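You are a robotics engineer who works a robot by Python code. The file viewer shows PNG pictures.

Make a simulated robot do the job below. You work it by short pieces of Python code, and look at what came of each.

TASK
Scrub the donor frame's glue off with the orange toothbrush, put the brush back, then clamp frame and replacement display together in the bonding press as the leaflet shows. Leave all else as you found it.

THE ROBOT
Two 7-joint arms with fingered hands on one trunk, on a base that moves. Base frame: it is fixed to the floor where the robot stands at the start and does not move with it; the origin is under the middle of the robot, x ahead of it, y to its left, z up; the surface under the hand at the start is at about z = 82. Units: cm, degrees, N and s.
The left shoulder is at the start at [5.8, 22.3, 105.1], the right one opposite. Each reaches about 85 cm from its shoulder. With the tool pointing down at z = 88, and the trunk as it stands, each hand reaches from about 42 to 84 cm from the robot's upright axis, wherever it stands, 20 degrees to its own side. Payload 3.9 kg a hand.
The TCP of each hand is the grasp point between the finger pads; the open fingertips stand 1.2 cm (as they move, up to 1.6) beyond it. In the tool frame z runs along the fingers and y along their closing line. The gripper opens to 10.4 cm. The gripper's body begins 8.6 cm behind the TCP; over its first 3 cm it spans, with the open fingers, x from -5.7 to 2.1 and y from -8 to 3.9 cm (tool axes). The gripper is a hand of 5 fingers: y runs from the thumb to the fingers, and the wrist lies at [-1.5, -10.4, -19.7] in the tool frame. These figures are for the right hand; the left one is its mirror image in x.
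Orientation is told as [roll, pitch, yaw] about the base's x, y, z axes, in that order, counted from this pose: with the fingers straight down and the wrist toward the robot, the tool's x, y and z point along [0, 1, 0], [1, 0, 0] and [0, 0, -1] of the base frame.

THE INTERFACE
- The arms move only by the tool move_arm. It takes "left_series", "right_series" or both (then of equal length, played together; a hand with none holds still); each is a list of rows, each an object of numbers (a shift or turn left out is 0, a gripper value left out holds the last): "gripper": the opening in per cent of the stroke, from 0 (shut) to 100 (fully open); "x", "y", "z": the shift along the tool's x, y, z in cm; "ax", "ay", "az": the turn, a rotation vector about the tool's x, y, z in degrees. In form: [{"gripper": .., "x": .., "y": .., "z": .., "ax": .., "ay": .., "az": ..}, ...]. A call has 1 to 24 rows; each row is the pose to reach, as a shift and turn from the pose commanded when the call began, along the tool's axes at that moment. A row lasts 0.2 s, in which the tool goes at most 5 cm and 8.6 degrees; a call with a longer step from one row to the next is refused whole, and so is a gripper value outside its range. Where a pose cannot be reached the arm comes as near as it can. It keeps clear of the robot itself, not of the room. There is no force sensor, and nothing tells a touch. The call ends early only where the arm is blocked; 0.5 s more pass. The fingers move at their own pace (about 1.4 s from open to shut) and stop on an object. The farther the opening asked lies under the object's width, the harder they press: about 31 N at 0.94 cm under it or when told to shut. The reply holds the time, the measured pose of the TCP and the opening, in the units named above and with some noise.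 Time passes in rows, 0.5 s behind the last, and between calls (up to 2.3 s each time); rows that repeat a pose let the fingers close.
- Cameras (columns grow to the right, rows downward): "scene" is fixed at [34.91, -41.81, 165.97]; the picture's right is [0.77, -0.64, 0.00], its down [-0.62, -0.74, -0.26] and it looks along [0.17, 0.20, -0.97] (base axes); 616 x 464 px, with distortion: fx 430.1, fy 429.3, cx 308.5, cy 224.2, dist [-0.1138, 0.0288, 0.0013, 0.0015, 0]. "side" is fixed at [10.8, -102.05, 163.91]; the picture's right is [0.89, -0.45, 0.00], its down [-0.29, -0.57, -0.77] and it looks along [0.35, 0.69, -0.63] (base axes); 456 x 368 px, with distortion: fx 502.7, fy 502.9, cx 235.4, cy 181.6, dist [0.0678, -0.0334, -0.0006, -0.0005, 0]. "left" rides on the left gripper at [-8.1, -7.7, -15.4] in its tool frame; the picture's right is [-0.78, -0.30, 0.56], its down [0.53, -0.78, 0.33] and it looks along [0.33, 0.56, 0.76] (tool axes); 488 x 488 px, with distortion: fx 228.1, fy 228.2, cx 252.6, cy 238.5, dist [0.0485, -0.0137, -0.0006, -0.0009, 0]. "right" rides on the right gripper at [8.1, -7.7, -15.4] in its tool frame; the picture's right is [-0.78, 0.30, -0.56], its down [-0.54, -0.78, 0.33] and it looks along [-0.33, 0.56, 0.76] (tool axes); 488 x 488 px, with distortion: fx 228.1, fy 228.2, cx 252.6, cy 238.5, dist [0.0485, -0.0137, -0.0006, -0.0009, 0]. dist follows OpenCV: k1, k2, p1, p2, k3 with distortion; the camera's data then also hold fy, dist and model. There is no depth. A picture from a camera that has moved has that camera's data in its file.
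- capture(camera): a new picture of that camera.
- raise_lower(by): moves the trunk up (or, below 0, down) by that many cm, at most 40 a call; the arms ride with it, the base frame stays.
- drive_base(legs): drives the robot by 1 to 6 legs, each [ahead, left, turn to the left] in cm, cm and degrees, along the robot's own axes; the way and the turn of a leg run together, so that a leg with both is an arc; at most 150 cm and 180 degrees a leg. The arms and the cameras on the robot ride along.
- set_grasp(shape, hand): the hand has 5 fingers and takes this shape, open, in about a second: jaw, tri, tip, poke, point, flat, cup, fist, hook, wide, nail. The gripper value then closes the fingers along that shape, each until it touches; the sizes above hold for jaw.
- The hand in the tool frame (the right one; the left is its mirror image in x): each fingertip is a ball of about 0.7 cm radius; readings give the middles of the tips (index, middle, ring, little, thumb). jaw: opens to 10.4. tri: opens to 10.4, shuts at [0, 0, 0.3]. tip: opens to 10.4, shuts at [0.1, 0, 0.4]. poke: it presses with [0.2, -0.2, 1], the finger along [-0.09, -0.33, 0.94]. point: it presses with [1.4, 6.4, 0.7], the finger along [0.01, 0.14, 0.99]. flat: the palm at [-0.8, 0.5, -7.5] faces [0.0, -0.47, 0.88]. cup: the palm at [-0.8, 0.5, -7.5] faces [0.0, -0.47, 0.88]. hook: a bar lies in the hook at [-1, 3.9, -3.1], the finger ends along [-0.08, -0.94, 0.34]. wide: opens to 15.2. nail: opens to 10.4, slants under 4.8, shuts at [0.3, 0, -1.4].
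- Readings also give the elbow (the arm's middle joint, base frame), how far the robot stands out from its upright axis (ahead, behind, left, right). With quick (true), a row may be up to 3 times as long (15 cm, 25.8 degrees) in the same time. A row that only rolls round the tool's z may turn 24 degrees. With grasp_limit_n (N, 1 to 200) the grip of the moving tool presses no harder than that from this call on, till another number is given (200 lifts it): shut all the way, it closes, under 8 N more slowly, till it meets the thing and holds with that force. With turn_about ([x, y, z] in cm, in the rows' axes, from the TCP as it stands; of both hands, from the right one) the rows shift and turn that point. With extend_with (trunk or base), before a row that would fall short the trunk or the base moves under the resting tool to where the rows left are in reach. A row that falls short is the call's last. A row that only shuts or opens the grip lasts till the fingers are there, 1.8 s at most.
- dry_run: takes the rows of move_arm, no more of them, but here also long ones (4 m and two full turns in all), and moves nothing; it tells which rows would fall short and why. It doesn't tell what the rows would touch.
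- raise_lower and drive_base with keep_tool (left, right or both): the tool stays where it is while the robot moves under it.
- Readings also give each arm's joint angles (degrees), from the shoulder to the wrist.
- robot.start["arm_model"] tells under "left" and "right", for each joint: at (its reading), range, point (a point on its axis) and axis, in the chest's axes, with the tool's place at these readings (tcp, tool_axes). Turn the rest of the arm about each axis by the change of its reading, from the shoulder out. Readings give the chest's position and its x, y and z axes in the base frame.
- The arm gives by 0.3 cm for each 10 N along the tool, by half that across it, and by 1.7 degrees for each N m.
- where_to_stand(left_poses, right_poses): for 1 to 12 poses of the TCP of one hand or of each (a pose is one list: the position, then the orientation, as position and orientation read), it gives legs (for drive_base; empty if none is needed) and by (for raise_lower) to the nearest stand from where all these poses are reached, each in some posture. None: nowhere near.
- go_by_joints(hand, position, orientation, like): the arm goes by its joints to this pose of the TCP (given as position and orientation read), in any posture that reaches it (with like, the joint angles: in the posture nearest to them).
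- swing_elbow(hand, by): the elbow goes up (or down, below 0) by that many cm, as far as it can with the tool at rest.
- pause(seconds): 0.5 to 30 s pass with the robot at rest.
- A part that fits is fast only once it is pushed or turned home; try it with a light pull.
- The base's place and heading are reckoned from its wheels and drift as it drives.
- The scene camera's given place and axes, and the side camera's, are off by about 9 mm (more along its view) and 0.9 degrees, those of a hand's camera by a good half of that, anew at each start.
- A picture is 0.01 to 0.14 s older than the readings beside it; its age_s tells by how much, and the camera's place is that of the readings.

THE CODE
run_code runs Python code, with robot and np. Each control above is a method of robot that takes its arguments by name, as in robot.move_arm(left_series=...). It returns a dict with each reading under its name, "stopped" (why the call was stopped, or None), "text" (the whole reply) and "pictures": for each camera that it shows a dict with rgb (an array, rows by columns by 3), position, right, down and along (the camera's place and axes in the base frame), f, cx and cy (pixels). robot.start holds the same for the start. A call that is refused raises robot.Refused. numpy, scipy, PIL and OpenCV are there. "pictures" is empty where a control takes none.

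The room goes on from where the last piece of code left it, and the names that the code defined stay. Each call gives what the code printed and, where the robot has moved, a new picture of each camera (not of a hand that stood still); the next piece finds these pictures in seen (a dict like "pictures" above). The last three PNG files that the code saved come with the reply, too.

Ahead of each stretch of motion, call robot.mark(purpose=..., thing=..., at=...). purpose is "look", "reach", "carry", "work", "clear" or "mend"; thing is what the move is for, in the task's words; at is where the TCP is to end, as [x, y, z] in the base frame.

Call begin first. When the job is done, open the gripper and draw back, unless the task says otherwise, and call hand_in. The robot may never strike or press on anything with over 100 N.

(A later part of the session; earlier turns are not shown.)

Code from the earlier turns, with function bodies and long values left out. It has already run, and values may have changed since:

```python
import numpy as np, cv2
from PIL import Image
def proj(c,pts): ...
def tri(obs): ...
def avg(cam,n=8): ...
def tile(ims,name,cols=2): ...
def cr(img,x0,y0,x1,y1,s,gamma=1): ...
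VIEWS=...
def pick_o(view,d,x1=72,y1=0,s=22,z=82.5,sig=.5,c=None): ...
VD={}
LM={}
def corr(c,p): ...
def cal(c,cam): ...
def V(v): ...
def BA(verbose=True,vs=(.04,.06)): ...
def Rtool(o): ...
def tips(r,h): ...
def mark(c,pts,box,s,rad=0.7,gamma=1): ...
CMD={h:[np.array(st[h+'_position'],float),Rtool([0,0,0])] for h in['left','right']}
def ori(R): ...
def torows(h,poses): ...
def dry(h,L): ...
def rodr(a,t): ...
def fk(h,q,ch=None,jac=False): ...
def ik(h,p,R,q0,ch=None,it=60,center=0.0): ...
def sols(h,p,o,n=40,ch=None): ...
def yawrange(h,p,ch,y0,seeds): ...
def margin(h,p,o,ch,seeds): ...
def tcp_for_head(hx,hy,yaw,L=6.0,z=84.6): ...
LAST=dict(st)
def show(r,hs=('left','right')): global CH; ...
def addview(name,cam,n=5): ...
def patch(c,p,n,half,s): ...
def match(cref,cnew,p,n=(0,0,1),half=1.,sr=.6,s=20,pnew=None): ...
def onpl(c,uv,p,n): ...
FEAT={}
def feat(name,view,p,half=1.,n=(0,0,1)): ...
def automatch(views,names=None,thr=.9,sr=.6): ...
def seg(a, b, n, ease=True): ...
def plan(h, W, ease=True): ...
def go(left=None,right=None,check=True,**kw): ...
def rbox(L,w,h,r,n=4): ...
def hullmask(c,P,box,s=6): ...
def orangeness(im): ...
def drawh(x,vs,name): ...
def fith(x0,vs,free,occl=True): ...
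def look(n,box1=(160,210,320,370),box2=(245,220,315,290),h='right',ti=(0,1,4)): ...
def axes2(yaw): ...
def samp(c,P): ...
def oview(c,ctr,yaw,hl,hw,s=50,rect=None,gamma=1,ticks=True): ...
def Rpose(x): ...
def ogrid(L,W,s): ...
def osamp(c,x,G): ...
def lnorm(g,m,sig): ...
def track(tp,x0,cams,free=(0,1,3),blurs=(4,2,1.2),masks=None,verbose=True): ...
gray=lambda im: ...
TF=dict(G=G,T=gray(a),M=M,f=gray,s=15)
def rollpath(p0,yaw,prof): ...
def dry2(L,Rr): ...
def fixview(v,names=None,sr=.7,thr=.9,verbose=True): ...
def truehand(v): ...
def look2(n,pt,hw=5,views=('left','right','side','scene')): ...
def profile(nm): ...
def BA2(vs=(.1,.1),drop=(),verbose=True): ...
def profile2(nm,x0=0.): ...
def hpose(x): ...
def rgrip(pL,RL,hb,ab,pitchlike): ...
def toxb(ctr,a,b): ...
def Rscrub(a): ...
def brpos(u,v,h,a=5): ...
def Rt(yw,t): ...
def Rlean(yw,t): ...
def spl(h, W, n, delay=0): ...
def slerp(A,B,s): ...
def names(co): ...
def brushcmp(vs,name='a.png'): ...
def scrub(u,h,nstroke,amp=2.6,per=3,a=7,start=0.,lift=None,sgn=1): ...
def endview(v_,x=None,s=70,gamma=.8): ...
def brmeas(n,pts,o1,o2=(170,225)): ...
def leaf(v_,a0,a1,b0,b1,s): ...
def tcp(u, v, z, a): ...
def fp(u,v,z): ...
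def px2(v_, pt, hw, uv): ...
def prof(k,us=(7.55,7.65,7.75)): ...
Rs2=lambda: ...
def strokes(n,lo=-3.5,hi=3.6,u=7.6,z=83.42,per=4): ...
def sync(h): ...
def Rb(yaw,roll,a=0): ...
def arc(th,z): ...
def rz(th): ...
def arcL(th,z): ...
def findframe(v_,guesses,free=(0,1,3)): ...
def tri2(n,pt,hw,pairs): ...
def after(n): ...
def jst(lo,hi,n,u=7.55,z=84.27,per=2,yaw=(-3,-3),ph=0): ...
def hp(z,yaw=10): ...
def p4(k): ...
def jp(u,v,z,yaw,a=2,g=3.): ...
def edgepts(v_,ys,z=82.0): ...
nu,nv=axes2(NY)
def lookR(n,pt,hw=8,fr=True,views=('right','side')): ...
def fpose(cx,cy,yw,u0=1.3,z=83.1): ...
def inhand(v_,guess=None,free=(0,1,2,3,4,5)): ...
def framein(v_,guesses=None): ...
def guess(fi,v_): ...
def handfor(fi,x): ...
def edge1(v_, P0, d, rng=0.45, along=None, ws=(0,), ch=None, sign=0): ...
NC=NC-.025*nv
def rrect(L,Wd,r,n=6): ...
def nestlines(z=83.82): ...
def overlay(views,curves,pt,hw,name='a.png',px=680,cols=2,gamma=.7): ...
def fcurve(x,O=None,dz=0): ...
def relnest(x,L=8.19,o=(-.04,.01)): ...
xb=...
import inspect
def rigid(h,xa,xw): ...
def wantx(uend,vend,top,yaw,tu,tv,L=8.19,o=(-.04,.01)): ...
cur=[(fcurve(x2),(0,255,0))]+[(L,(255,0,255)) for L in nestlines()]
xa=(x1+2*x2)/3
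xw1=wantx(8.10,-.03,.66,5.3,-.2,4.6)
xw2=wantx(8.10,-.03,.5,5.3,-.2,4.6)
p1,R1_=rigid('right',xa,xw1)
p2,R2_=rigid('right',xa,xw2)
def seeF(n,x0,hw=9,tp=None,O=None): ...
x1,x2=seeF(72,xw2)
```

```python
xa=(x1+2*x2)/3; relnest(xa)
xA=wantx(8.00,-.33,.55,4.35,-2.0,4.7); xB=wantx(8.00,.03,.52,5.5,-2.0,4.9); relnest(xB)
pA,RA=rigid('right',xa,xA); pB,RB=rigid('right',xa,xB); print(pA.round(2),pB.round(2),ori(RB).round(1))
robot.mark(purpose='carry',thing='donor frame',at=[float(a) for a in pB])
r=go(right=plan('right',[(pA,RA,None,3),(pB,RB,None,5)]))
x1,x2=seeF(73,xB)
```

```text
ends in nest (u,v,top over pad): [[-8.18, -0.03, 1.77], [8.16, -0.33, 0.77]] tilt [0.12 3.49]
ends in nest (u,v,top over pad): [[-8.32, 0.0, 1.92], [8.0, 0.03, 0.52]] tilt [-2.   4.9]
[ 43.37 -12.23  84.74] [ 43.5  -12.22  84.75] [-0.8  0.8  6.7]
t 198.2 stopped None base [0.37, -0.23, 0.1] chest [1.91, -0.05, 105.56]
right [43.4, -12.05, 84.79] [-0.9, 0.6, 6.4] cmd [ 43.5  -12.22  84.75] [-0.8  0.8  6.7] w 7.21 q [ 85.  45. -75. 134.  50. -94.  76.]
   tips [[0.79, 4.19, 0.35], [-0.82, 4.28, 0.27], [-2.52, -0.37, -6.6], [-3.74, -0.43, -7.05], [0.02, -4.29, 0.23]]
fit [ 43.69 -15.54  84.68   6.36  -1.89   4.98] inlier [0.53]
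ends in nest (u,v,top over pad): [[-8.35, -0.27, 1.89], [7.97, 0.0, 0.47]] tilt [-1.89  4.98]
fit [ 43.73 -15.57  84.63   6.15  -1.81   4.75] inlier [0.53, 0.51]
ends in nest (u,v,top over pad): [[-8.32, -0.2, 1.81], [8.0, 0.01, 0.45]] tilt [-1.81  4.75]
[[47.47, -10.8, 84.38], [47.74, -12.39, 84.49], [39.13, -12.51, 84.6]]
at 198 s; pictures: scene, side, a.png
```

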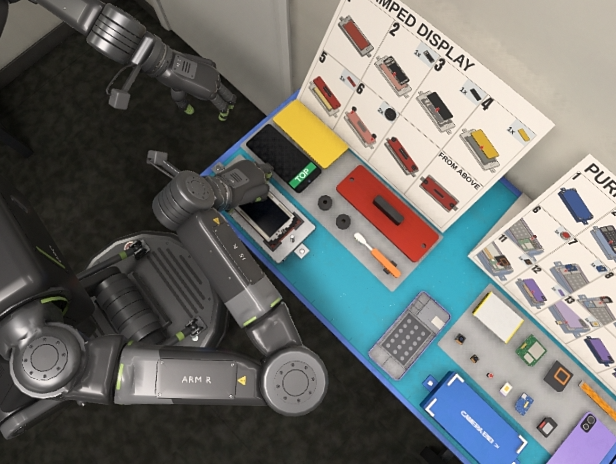

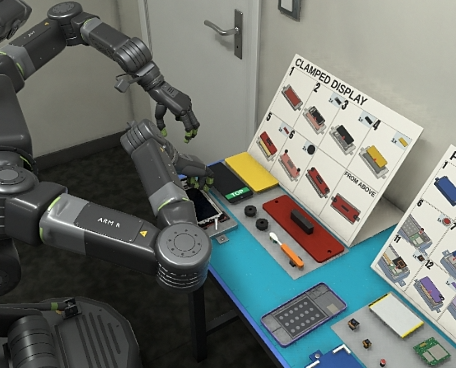

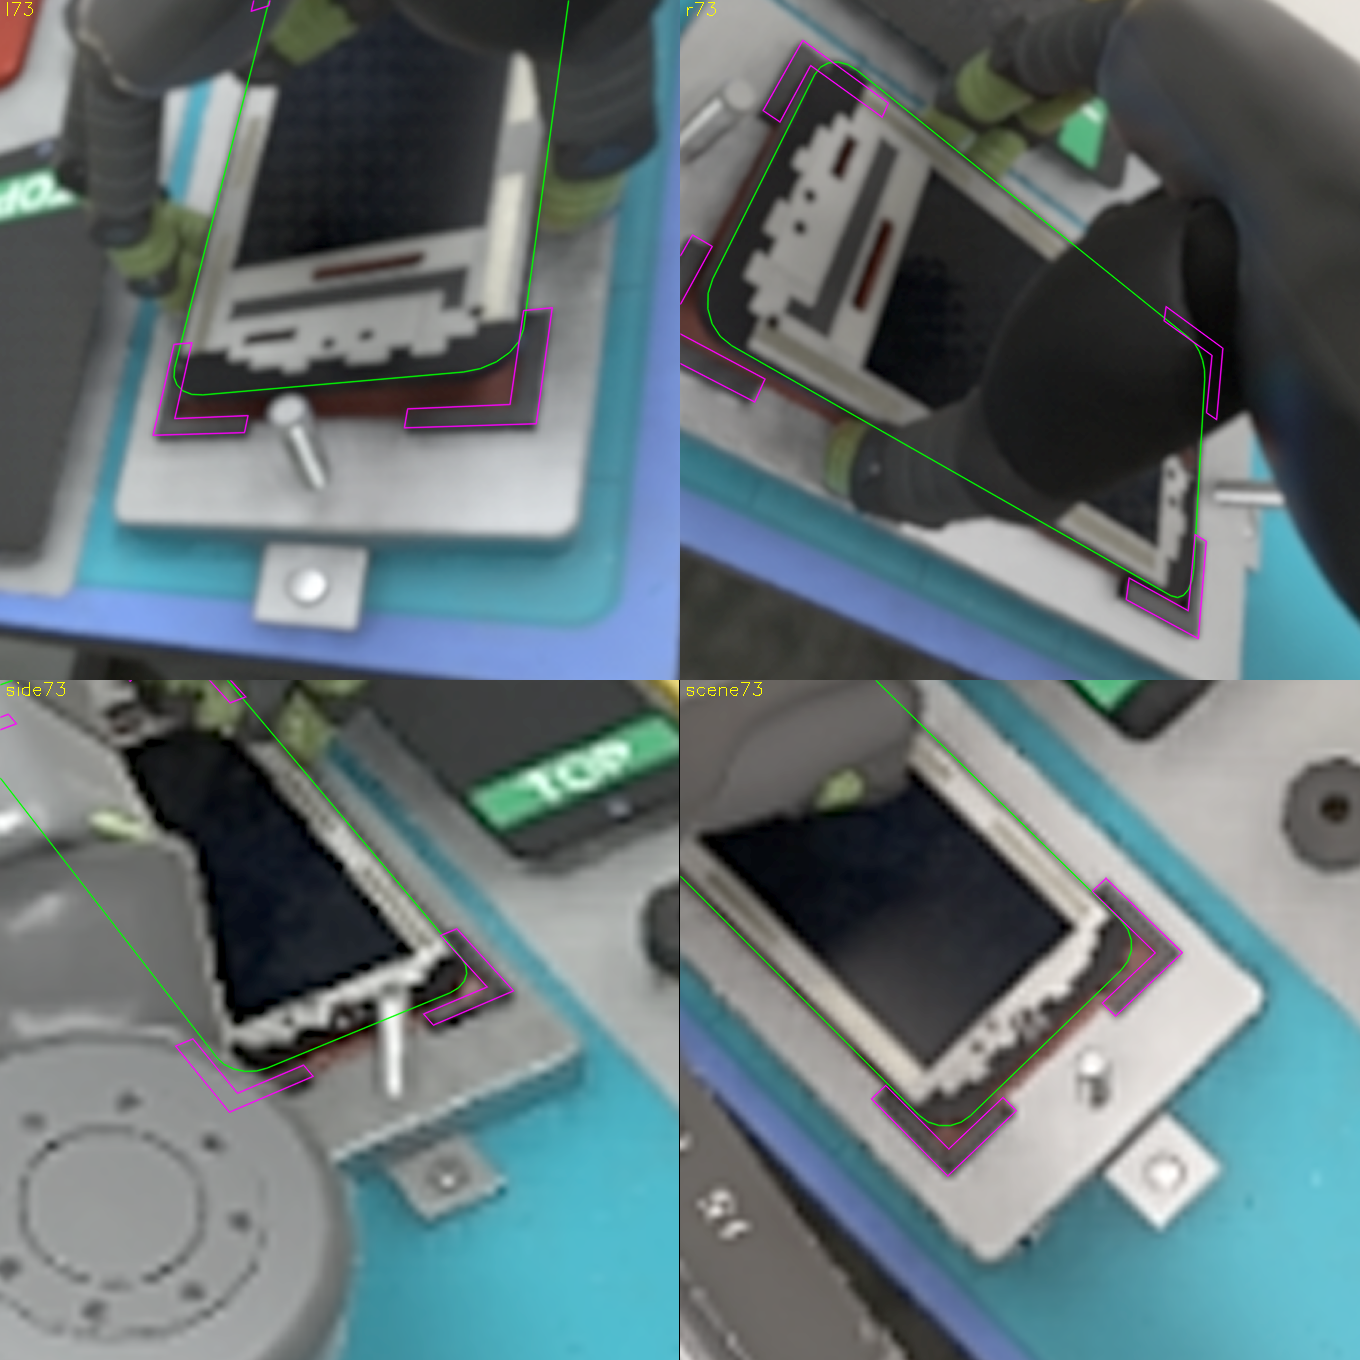

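```python
xa=(x1+2*x2)/3; relnest(xa)
xB=wantx(8.22,.02,.33,5.5,-0.1,4.8); relnest(xB)
pB,RB=rigid('right',xa,xB); print(pB.round(2),ori(RB).round(1))
robot.mark(purpose='carry',thing='donor frame',at=[float(a) for a in pB])
r=go(right=plan('right',[(pB,RB,None,5)]))
x1,x2=seeF(74,xB)
```

```text
ends in nest (u,v,top over pad): [[-8.33, -0.23, 1.84], [7.99, 0.01, 0.46]] tilt [-1.83  4.83]
ends in nest (u,v,top over pad): [[-8.1, -0.01, 1.7], [8.22, 0.02, 0.33]] tilt [-0.1  4.8]
[ 43.68 -12.43  84.62] [-0.8 -0.9  5.9]
t 199.4 stopped None base [0.36, -0.23, 0.1] chest [1.9, -0.04, 105.56]
right [43.75, -12.38, 84.79] [-0.8, -0.5, 5.8] cmd [ 43.68 -12.43  84.62] [-0.8 -0.9  5.9] w 7.2 q [ 84.  45. -75. 134.  48. -93.  76.]
   tips [[0.79, 4.19, 0.35], [-0.82, 4.28, 0.27], [-2.52, -0.37, -6.6], [-3.74, -0.43, -7.05], [0.02, -4.29, 0.23]]
fit [ 43.93 -15.74  84.65   4.95  -0.73   5.01] inlier [0.54]
ends in nest (u,v,top over pad): [[-8.12, 0.15, 1.87], [8.19, 0.02, 0.44]] tilt [-0.73  5.01]
fit [ 43.96 -15.77  84.6    4.77  -0.5    4.68] inlier [0.54, 0.5]
ends in nest (u,v,top over pad): [[-8.09, 0.21, 1.77], [8.23, 0.03, 0.44]] tilt [-0.5   4.68]
[[47.84, -11.18, 84.47], [48.09, -12.77, 84.57], [39.48, -12.8, 84.52]]
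at 199 s; pictures: scene, right, side, a.png
```

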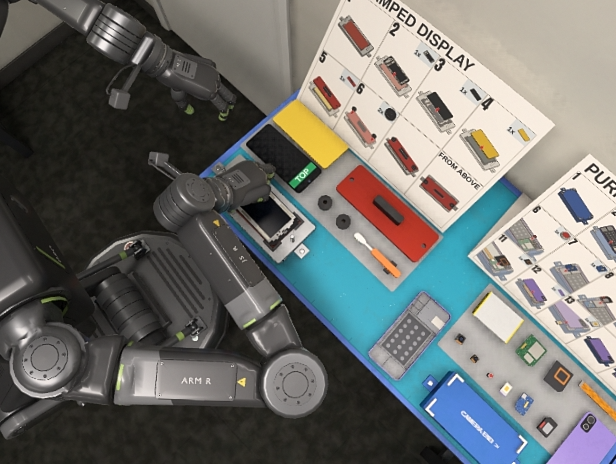

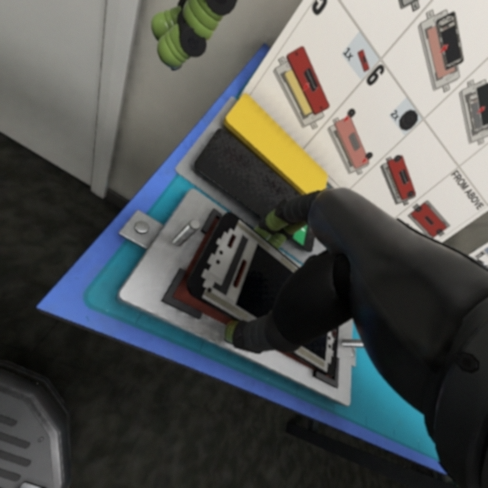

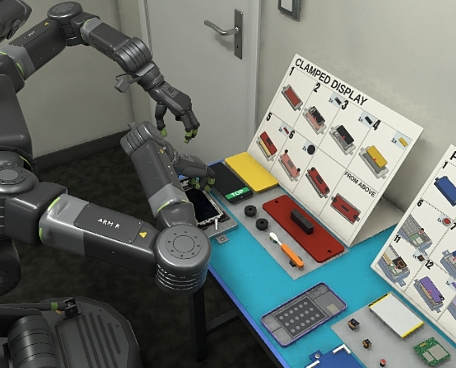

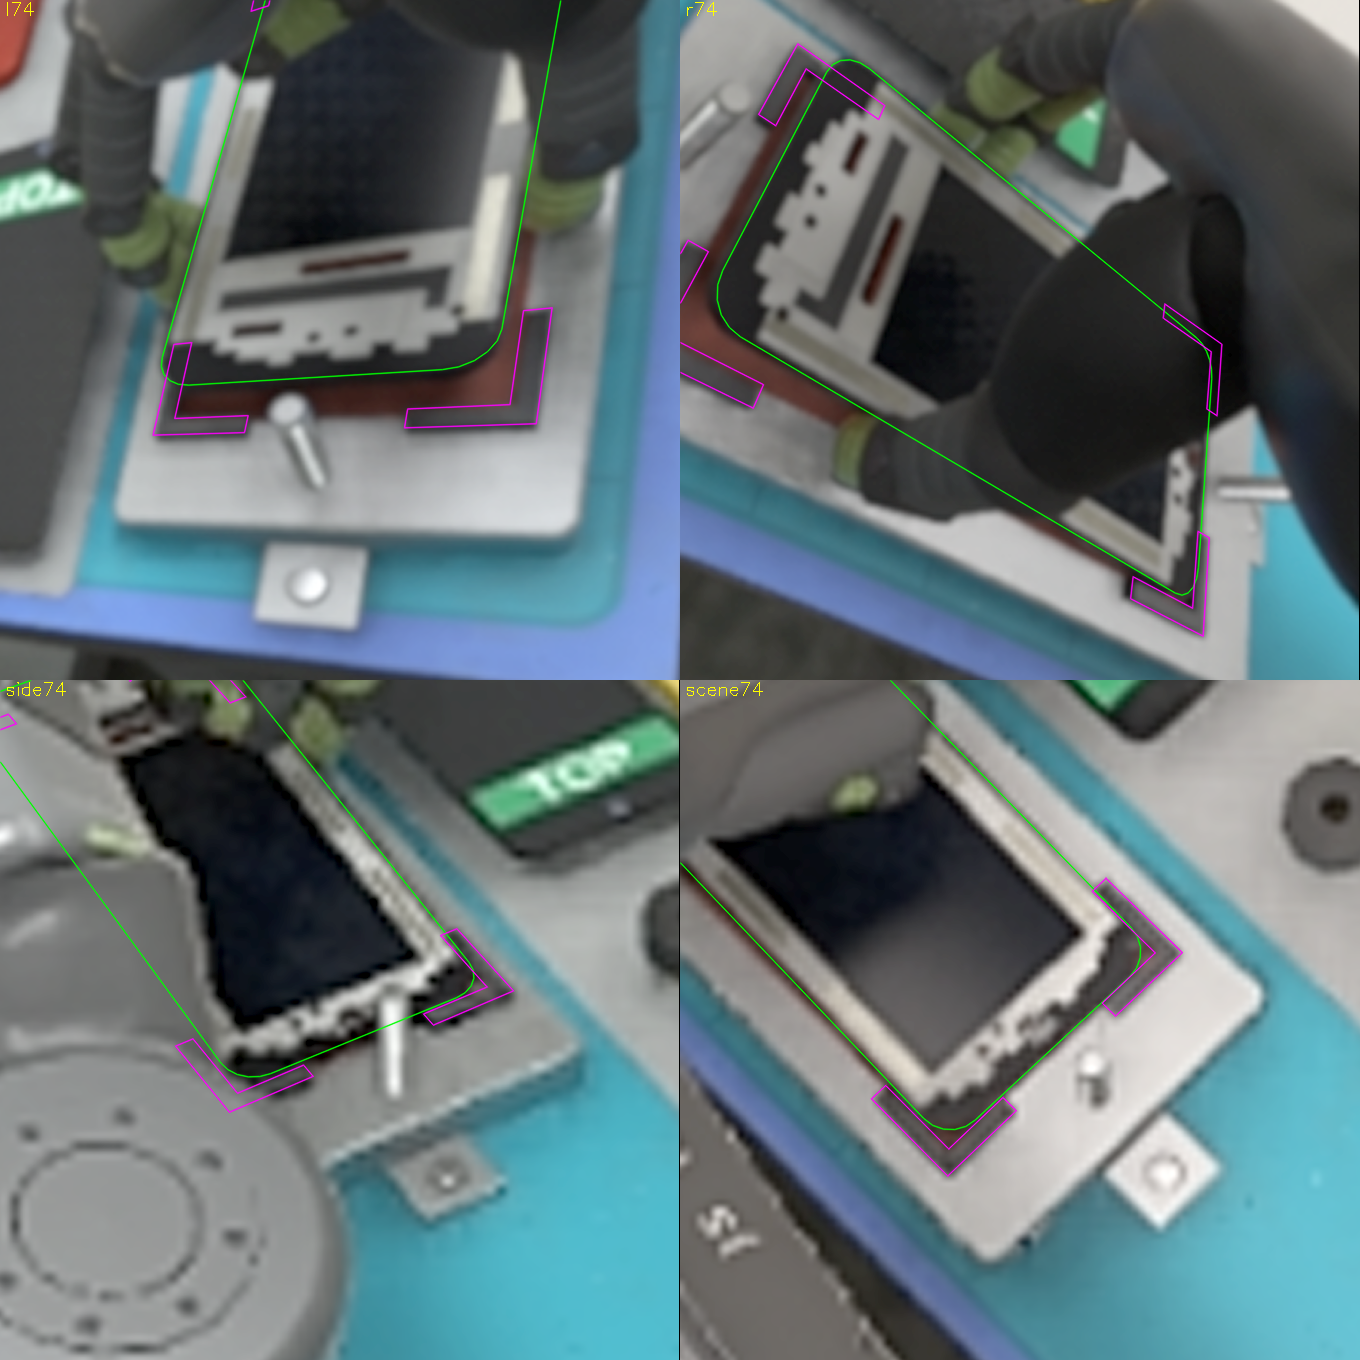

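```python
xa=(x1+2*x2)/3; relnest(xa)
p=CMD['right'][0]-.10*nv+[0,0,-.3]; R=rz(.3)@CMD['right'][1]
robot.mark(purpose='carry',thing='donor frame',at=[float(a) for a in p])
r=go(right=plan('right',[(p,R,None,4)]))
x1,x2=seeF(75,xa-[.1,0,.2,0,0,1.2])
```

```text
ends in nest (u,v,top over pad): [[-8.1, 0.19, 1.81], [8.22, 0.03, 0.44]] tilt [-0.58  4.79]
t 200.6 stopped None base [0.37, -0.23, 0.1] chest [1.88, -0.01, 105.57]
right [43.59, -12.44, 84.62] [-0.9, -0.6, 6.2] cmd [ 43.58 -12.44  84.32] [-0.8 -0.9  6.2] w 7.08 q [ 84.  46. -75. 134.  48. -93.  75.]
   tips [[0.69, 4.22, 0.39], [-0.82, 4.35, 0.32], [-2.52, -0.37, -6.6], [-3.74, -0.43, -7.05], [0.08, -4.15, 0.3]]
fit [ 43.91 -15.75  84.62   5.2   -0.73   4.86] inlier [0.54]
ends in nest (u,v,top over pad): [[-8.11, 0.09, 1.82], [8.21, 0.04, 0.43]] tilt [-0.73  4.86]
fit [ 43.95 -15.79  84.56   5.01  -0.53   4.49] inlier [0.54, 0.5]
ends in nest (u,v,top over pad): [[-8.08, 0.16, 1.71], [8.25, 0.05, 0.42]] tilt [-0.53  4.49]
[[47.72, -11.3, 84.26], [48.01, -12.79, 84.36], [39.46, -12.81, 84.28]]
at 201 s; pictures: scene, side, a.png
```

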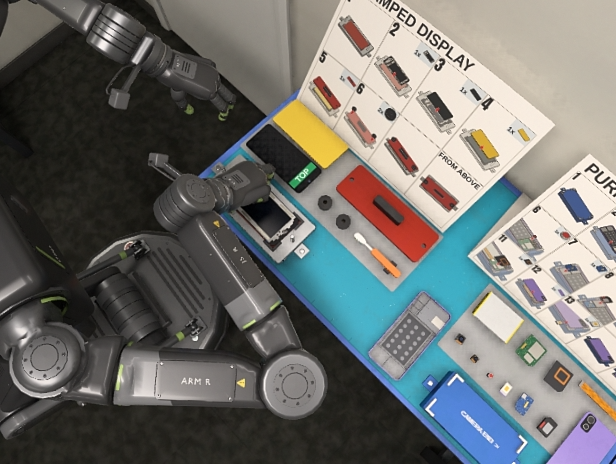

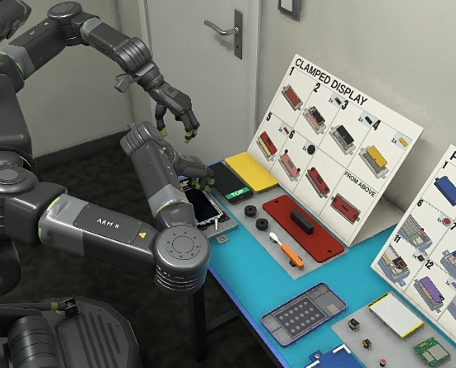

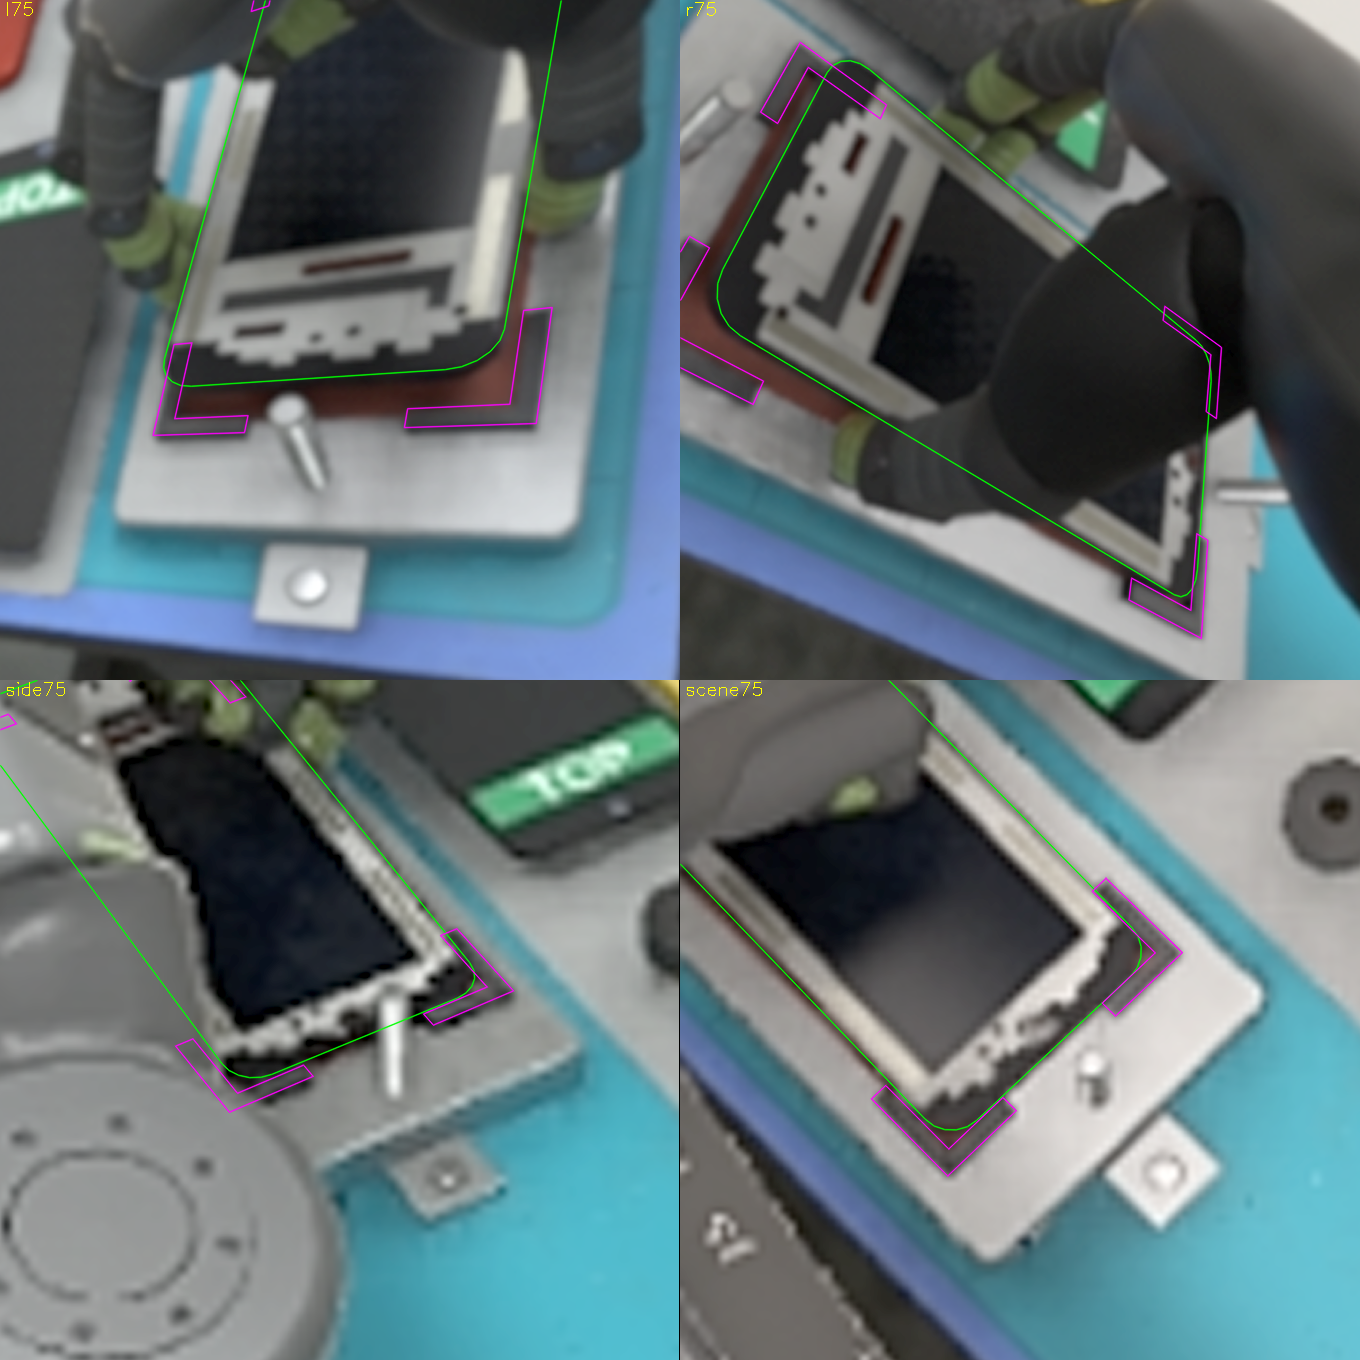

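```python
p=CMD['right'][0]+[0,0,.2]-.03*nv
robot.mark(purpose='carry',thing='donor frame',at=[float(a) for a in p])
r=go(right=plan('right',[(p,None,66,2),(p,None,80,6)],ease=False))
x1,x2=seeF(76,wantx(8.2,0,.4,5.3,0,0))
```

```text
t 203.2 stopped None base [0.36, -0.23, 0.1] chest [1.9, -0.05, 105.56]
right [43.42, -12.36, 84.61] [-0.6, -0.7, 6.1] cmd [ 43.55 -12.45  84.52] [-0.8 -0.9  6.2] w 8.42 q [ 84.  46. -75. 134.  47. -93.  76.]
   tips [[0.84, 4.94, 0.37], [-0.88, 4.95, 0.42], [-2.47, -0.68, -5.89], [-3.72, -0.76, -6.41], [-0.02, -5.14, 0.29]]
fit [ 43.84 -15.66  83.93   5.71  -0.52   0.23] inlier [0.56]
ends in nest (u,v,top over pad): [[-8.25, -0.04, 0.46], [8.13, 0.05, 0.4]] tilt [-0.52  0.23]
fit [ 43.87 -15.68  83.88   5.52  -0.33  -0.11] inlier [0.55, 0.5]
ends in nest (u,v,top over pad): [[-8.22, 0.02, 0.36], [8.16, 0.05, 0.39]] tilt [-0.33 -0.11]
[[48.25, -11.0, 84.29], [48.44, -12.71, 84.26], [38.32, -12.93, 84.26]]
at 203 s; pictures: scene, right, side, a.png
```

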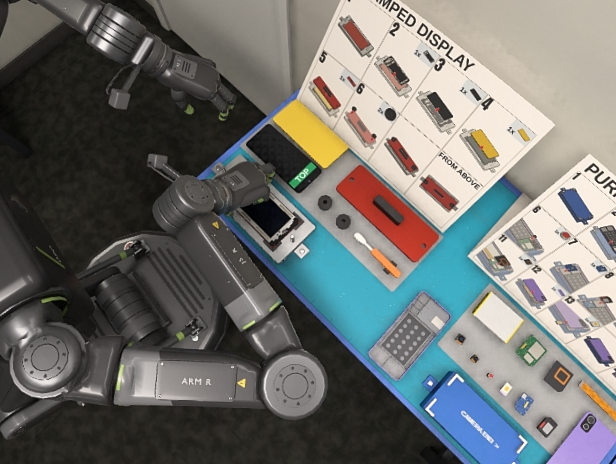

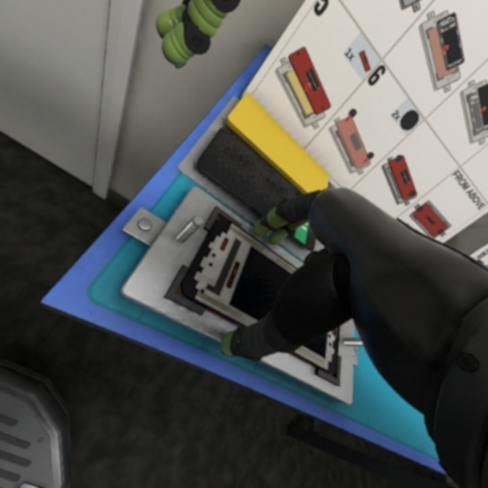

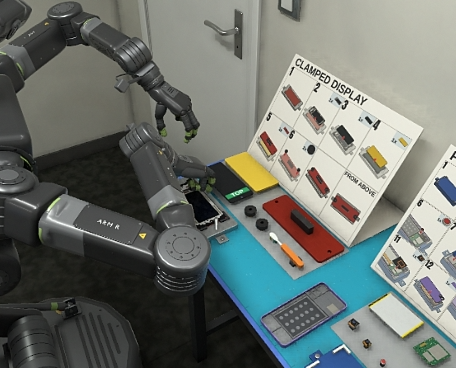

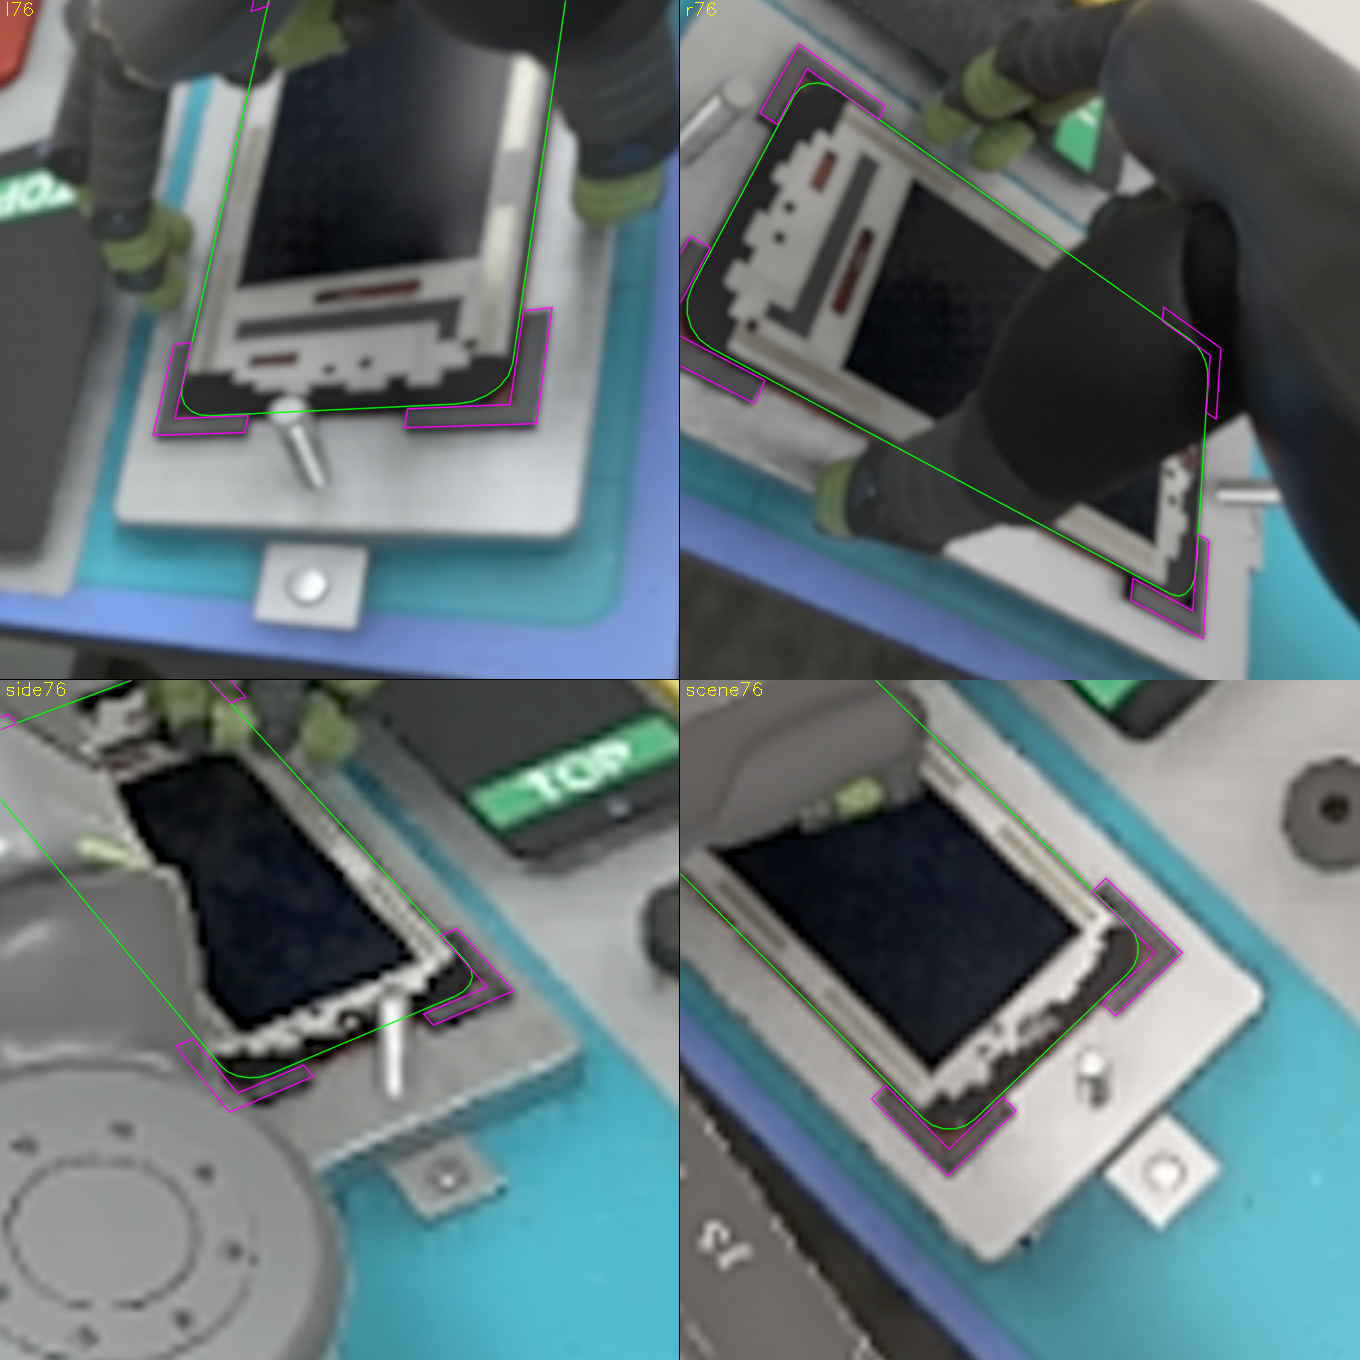

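```python
ks=['L6','L2x','L3','L4','LF','LE','Lp1','Lp2','Lp3','L2','L5','Lp4','Lp5','Lp6','Lp7']
P=np.array([LM[k] for k in ks]); c0=P.mean(0); n_=np.linalg.svd(P-c0)[2][2]; n_*=-np.sign(n_[0])
ea=np.cross([0,0,1],n_); ea/=np.linalg.norm(ea); ea*=-np.sign(ea[1]); eb=np.cross(n_,ea); eb*=np.sign(eb[2])
s=30; A,B=np.meshgrid(np.arange(-22,23,1/s),np.arange(16,-15,-1/s)); G=c0+A[...,None]*ea+B[...,None]*eb
print(n_.round(2),[ (v,V(v)['position'].round(0).tolist()) for v in VIEWS if v[0]=='r' and V(v)['position'][0]>48][:40])
im,ok=samp(V('scene76'),G); Image.fromarray(np.clip(im,0,255).astype(np.uint8)).save('a.png')
im,ok=samp(V('r76'),G); Image.fromarray(np.clip(im,0,255).astype(np.uint8)).save('b.png')
```

```text
[-0.86 -0.08  0.5 ] [('r20', [50.0, -26.0, 112.0]), ('r24', [56.0, -12.0, 108.0]), ('r25', [54.0, -12.0, 106.0]), ('r26', [55.0, -12.0, 107.0]), ('r27', [54.0, -12.0, 106.0]), ('r28', [54.0, -12.0, 106.0]), ('r29', [54.0, -12.0, 106.0]), ('r30', [54.0, -12.0, 106.0])]
at 203 s; pictures: a.png, b.png
```

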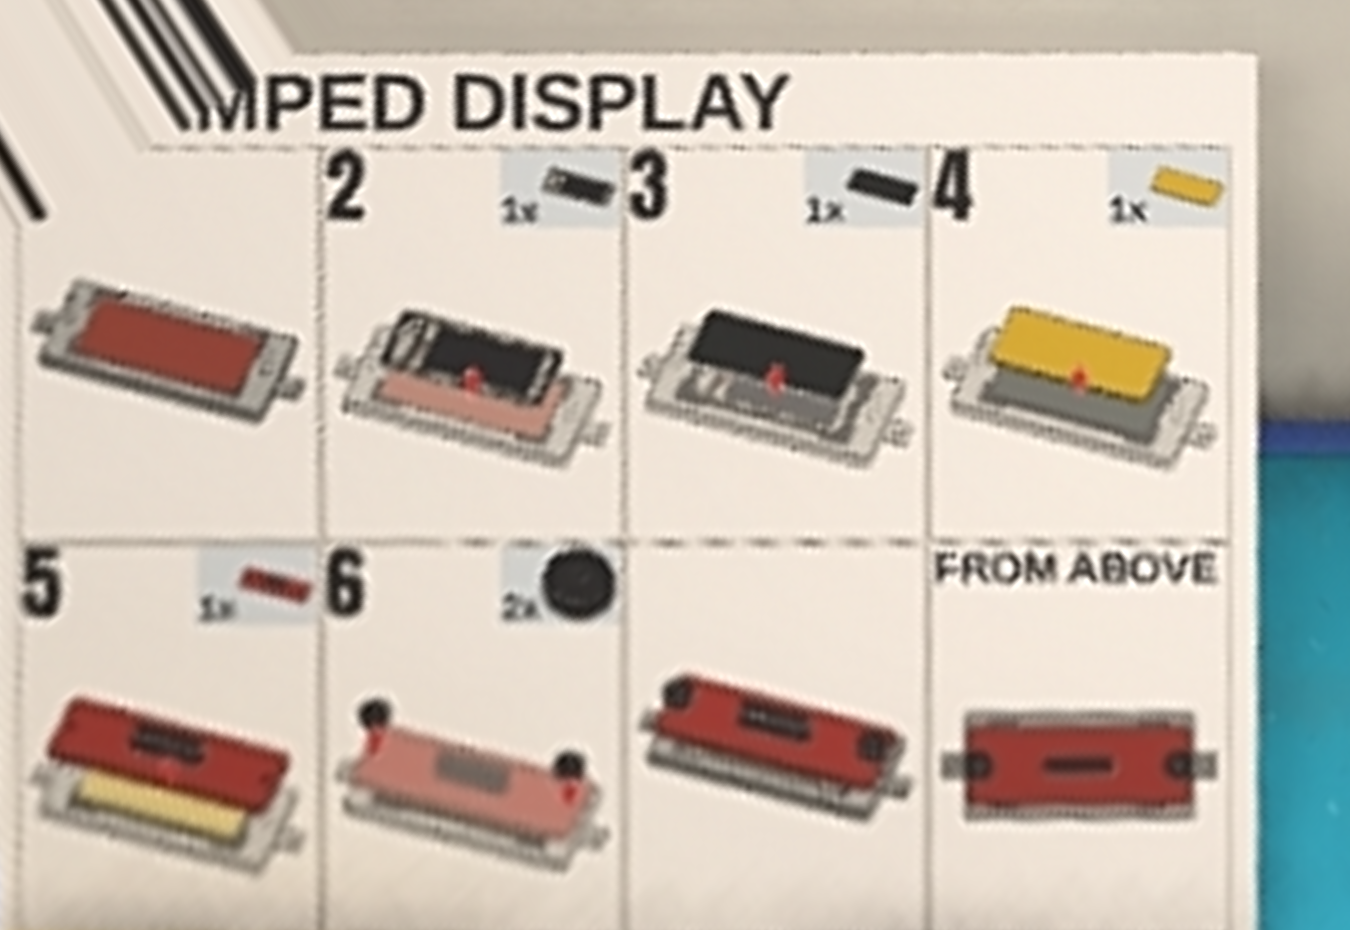

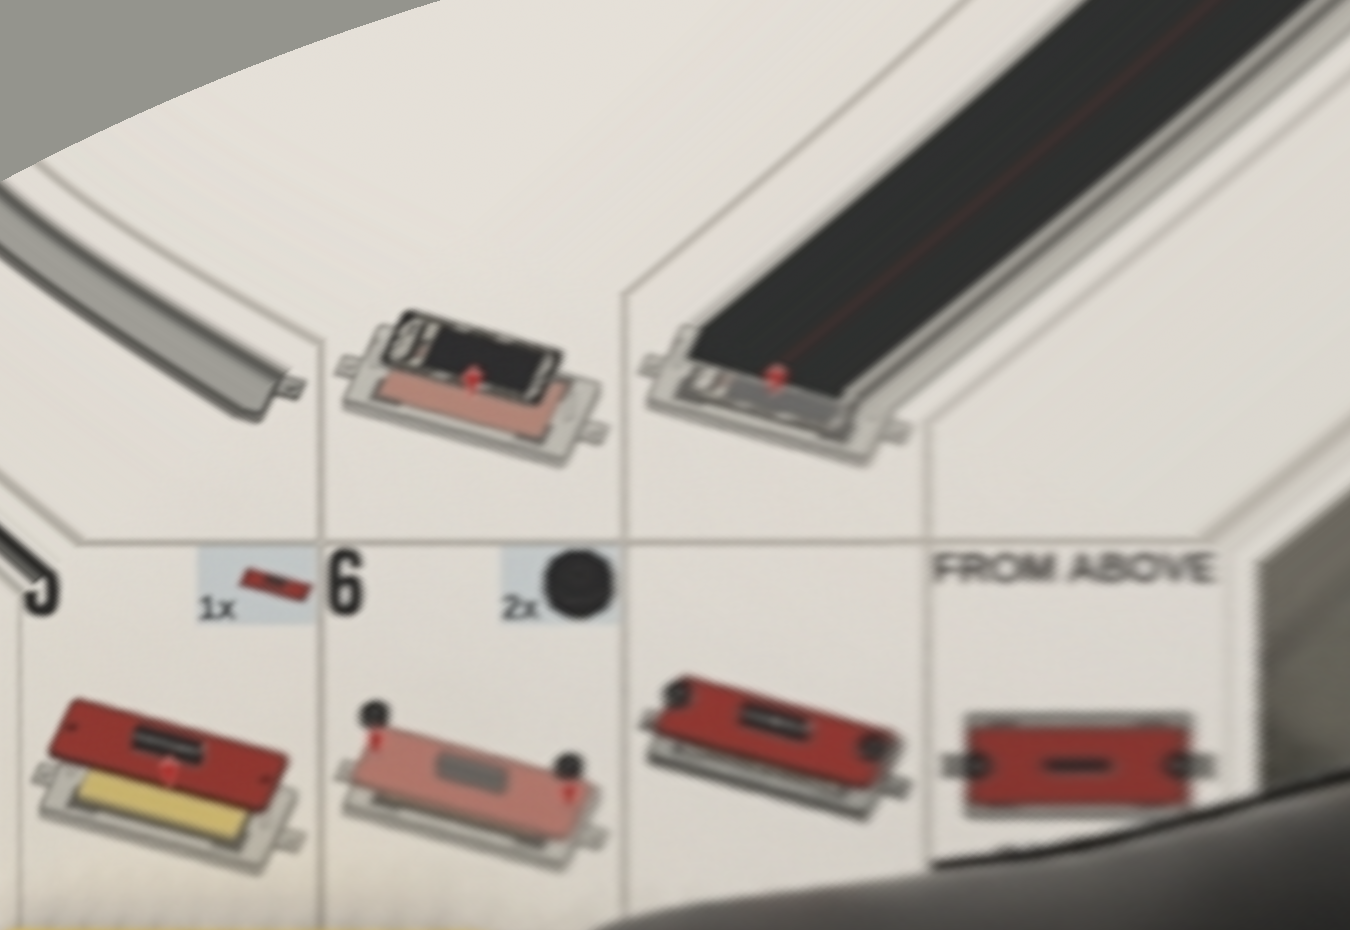

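```python
for k in ['dot','gt','C','END','MER']:
    FEAT.pop(k,None)
DC=np.array([54.5,-10.5,83.15]); du_,dv_=axes2(5.9)
# list the hand views by camera position
for v in VIEWS:
    if v[0] in 'rl' and v[1:].isdigit() and int(v[1:])>=20 and int(v[1:])%3==0: print(v,V(v)['position'].round(0).tolist(),v in VD,end=' | ')
ims=[oview(V(v),DC+4*dv_,5.9,11,10,32,gamma=.7) for v in ('l76','r76','scene76','side76')]
tile(ims,'a.png')
```

```text
l21 [45.0, -18.0, 99.0] True | l24 [36.0, -20.0, 91.0] True | r24 [56.0, -12.0, 108.0] True | l27 [36.0, -20.0, 91.0] False | r27 [54.0, -12.0, 106.0] False | l30 [33.0, -16.0, 93.0] True | r30 [54.0, -12.0, 106.0] True | l33 [37.0, -30.0, 100.0] True | r33 [40.0, -56.0, 98.0] True | l36 [37.0, -30.0, 100.0] True | r36 [41.0, -55.0, 97.0] True | l39 [37.0, -30.0, 100.0] True | r39 [41.0, -55.0, 99.0] True | l42 [37.0, -30.0, 99.0] True | r42 [41.0, -55.0, 99.0] True | l45 [38.0, -28.0, 99.0] True | r45 [41.0, -55.0, 101.0] True | l48 [38.0, -28.0, 99.0] True | r48 [40.0, -55.0, 99.0] True | l51 [38.0, -28.0, 99.0] True | r51 [41.0, -56.0, 100.0] True | l54 [38.0, -29.0, 99.0] True | r54 [44.0, -55.0, 99.0] True | l57 [38.0, -29.0, 99.0] True | r57 [43.0, -55.0, 98.0] True | r60 [45.0, -27.0, 103.0] True | r63 [36.0, -33.0, 99.0] True | r66 [30.0, -48.0, 98.0] True | l69 [37.0, 4.0, 105.0] True | r69 [34.0, -4.0, 100.0] True | l72 [37.0, 4.0, 105.0] True | r72 [34.0, -5.0, 100.0] True | l75 [37.0, 4.0, 105.0] True | r75 [35.0, -5.0, 100.0] True |
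at 203 s; pictures: a.png
```

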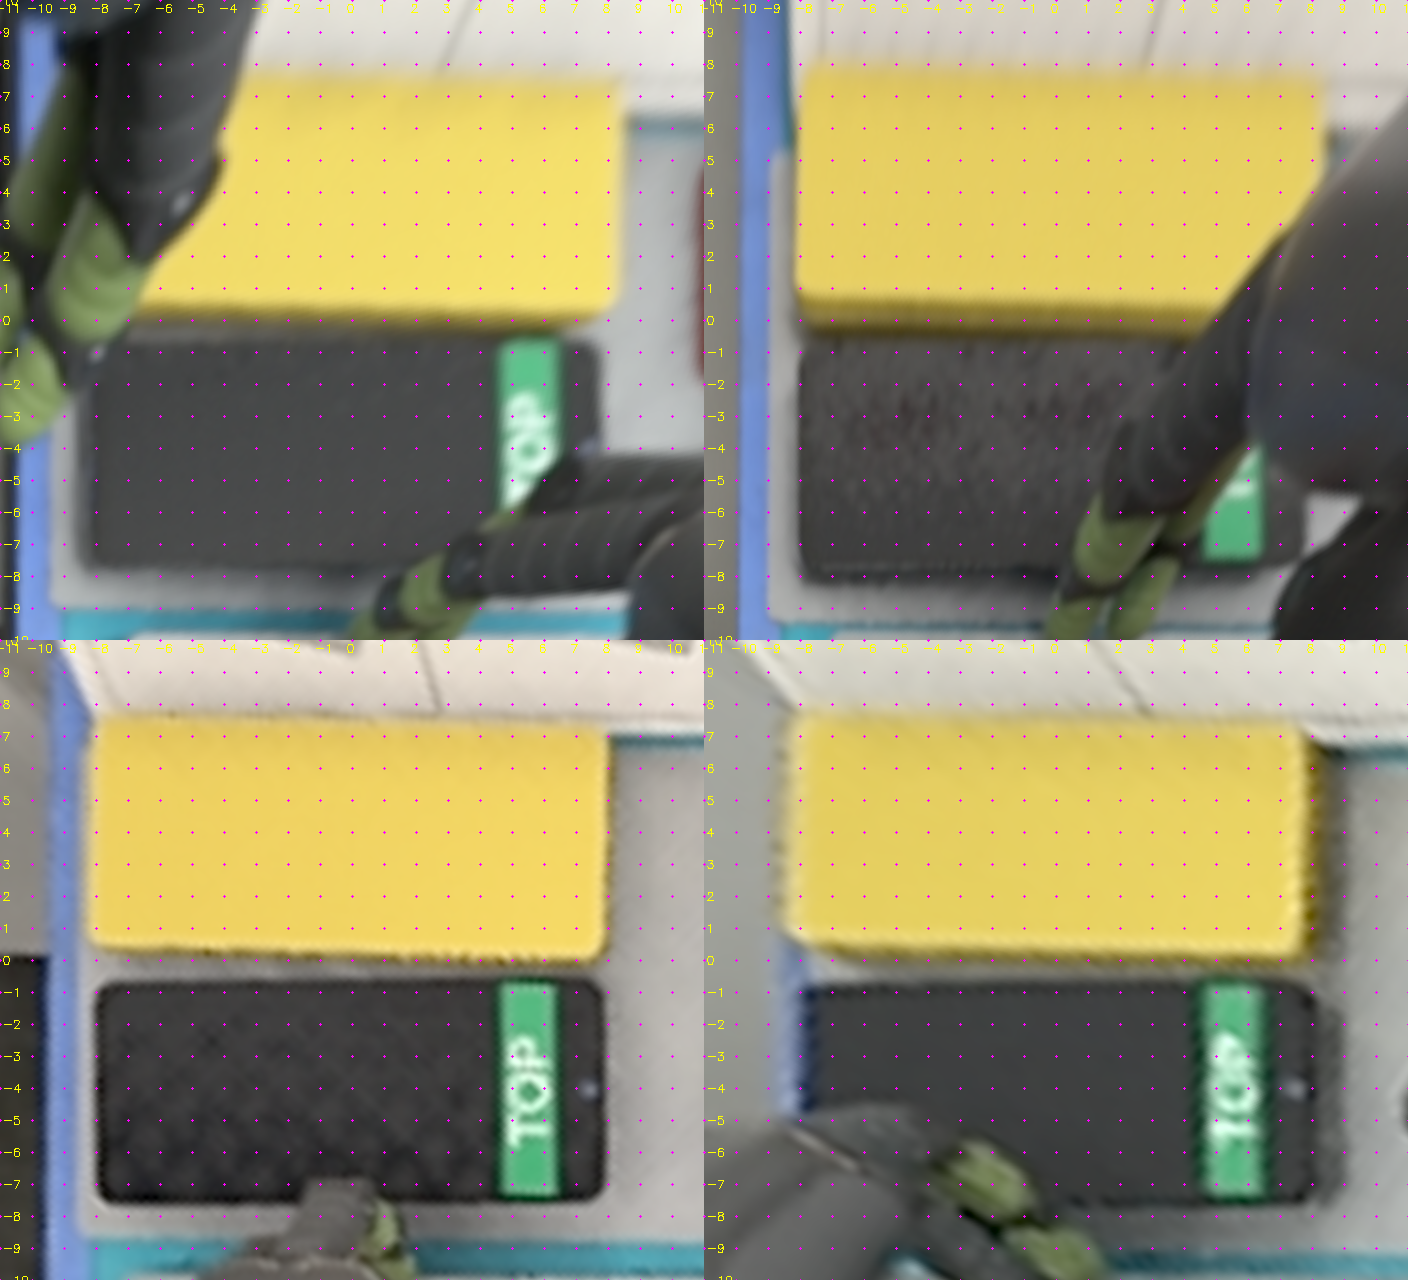

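```python
ims=[]
for v,pt,hw in (('l24',DC+[0,0,0],11),('l30',DC,11),('r66',DC+4*dv_+7*du_,9),('l57',DC+4*dv_+6*du_,9),('r63',DC+4*dv_+6*du_,9),('r60',DC+4*dv_+5*du_,10)):
    c=V(v); q=proj(c,pt); k=hw*c['f']/((pt-c['position'])@c['along']); im=cr(c['rgb'],q[0]-k,q[1]-k,q[0]+k,q[1]+k,280/k,.6).copy(); cv2.putText(im,v,(5,15),0,.6,(255,0,0),1); ims.append(im)
tile(ims,'a.png',3)
```

```text
at 203 s; pictures: a.png
```

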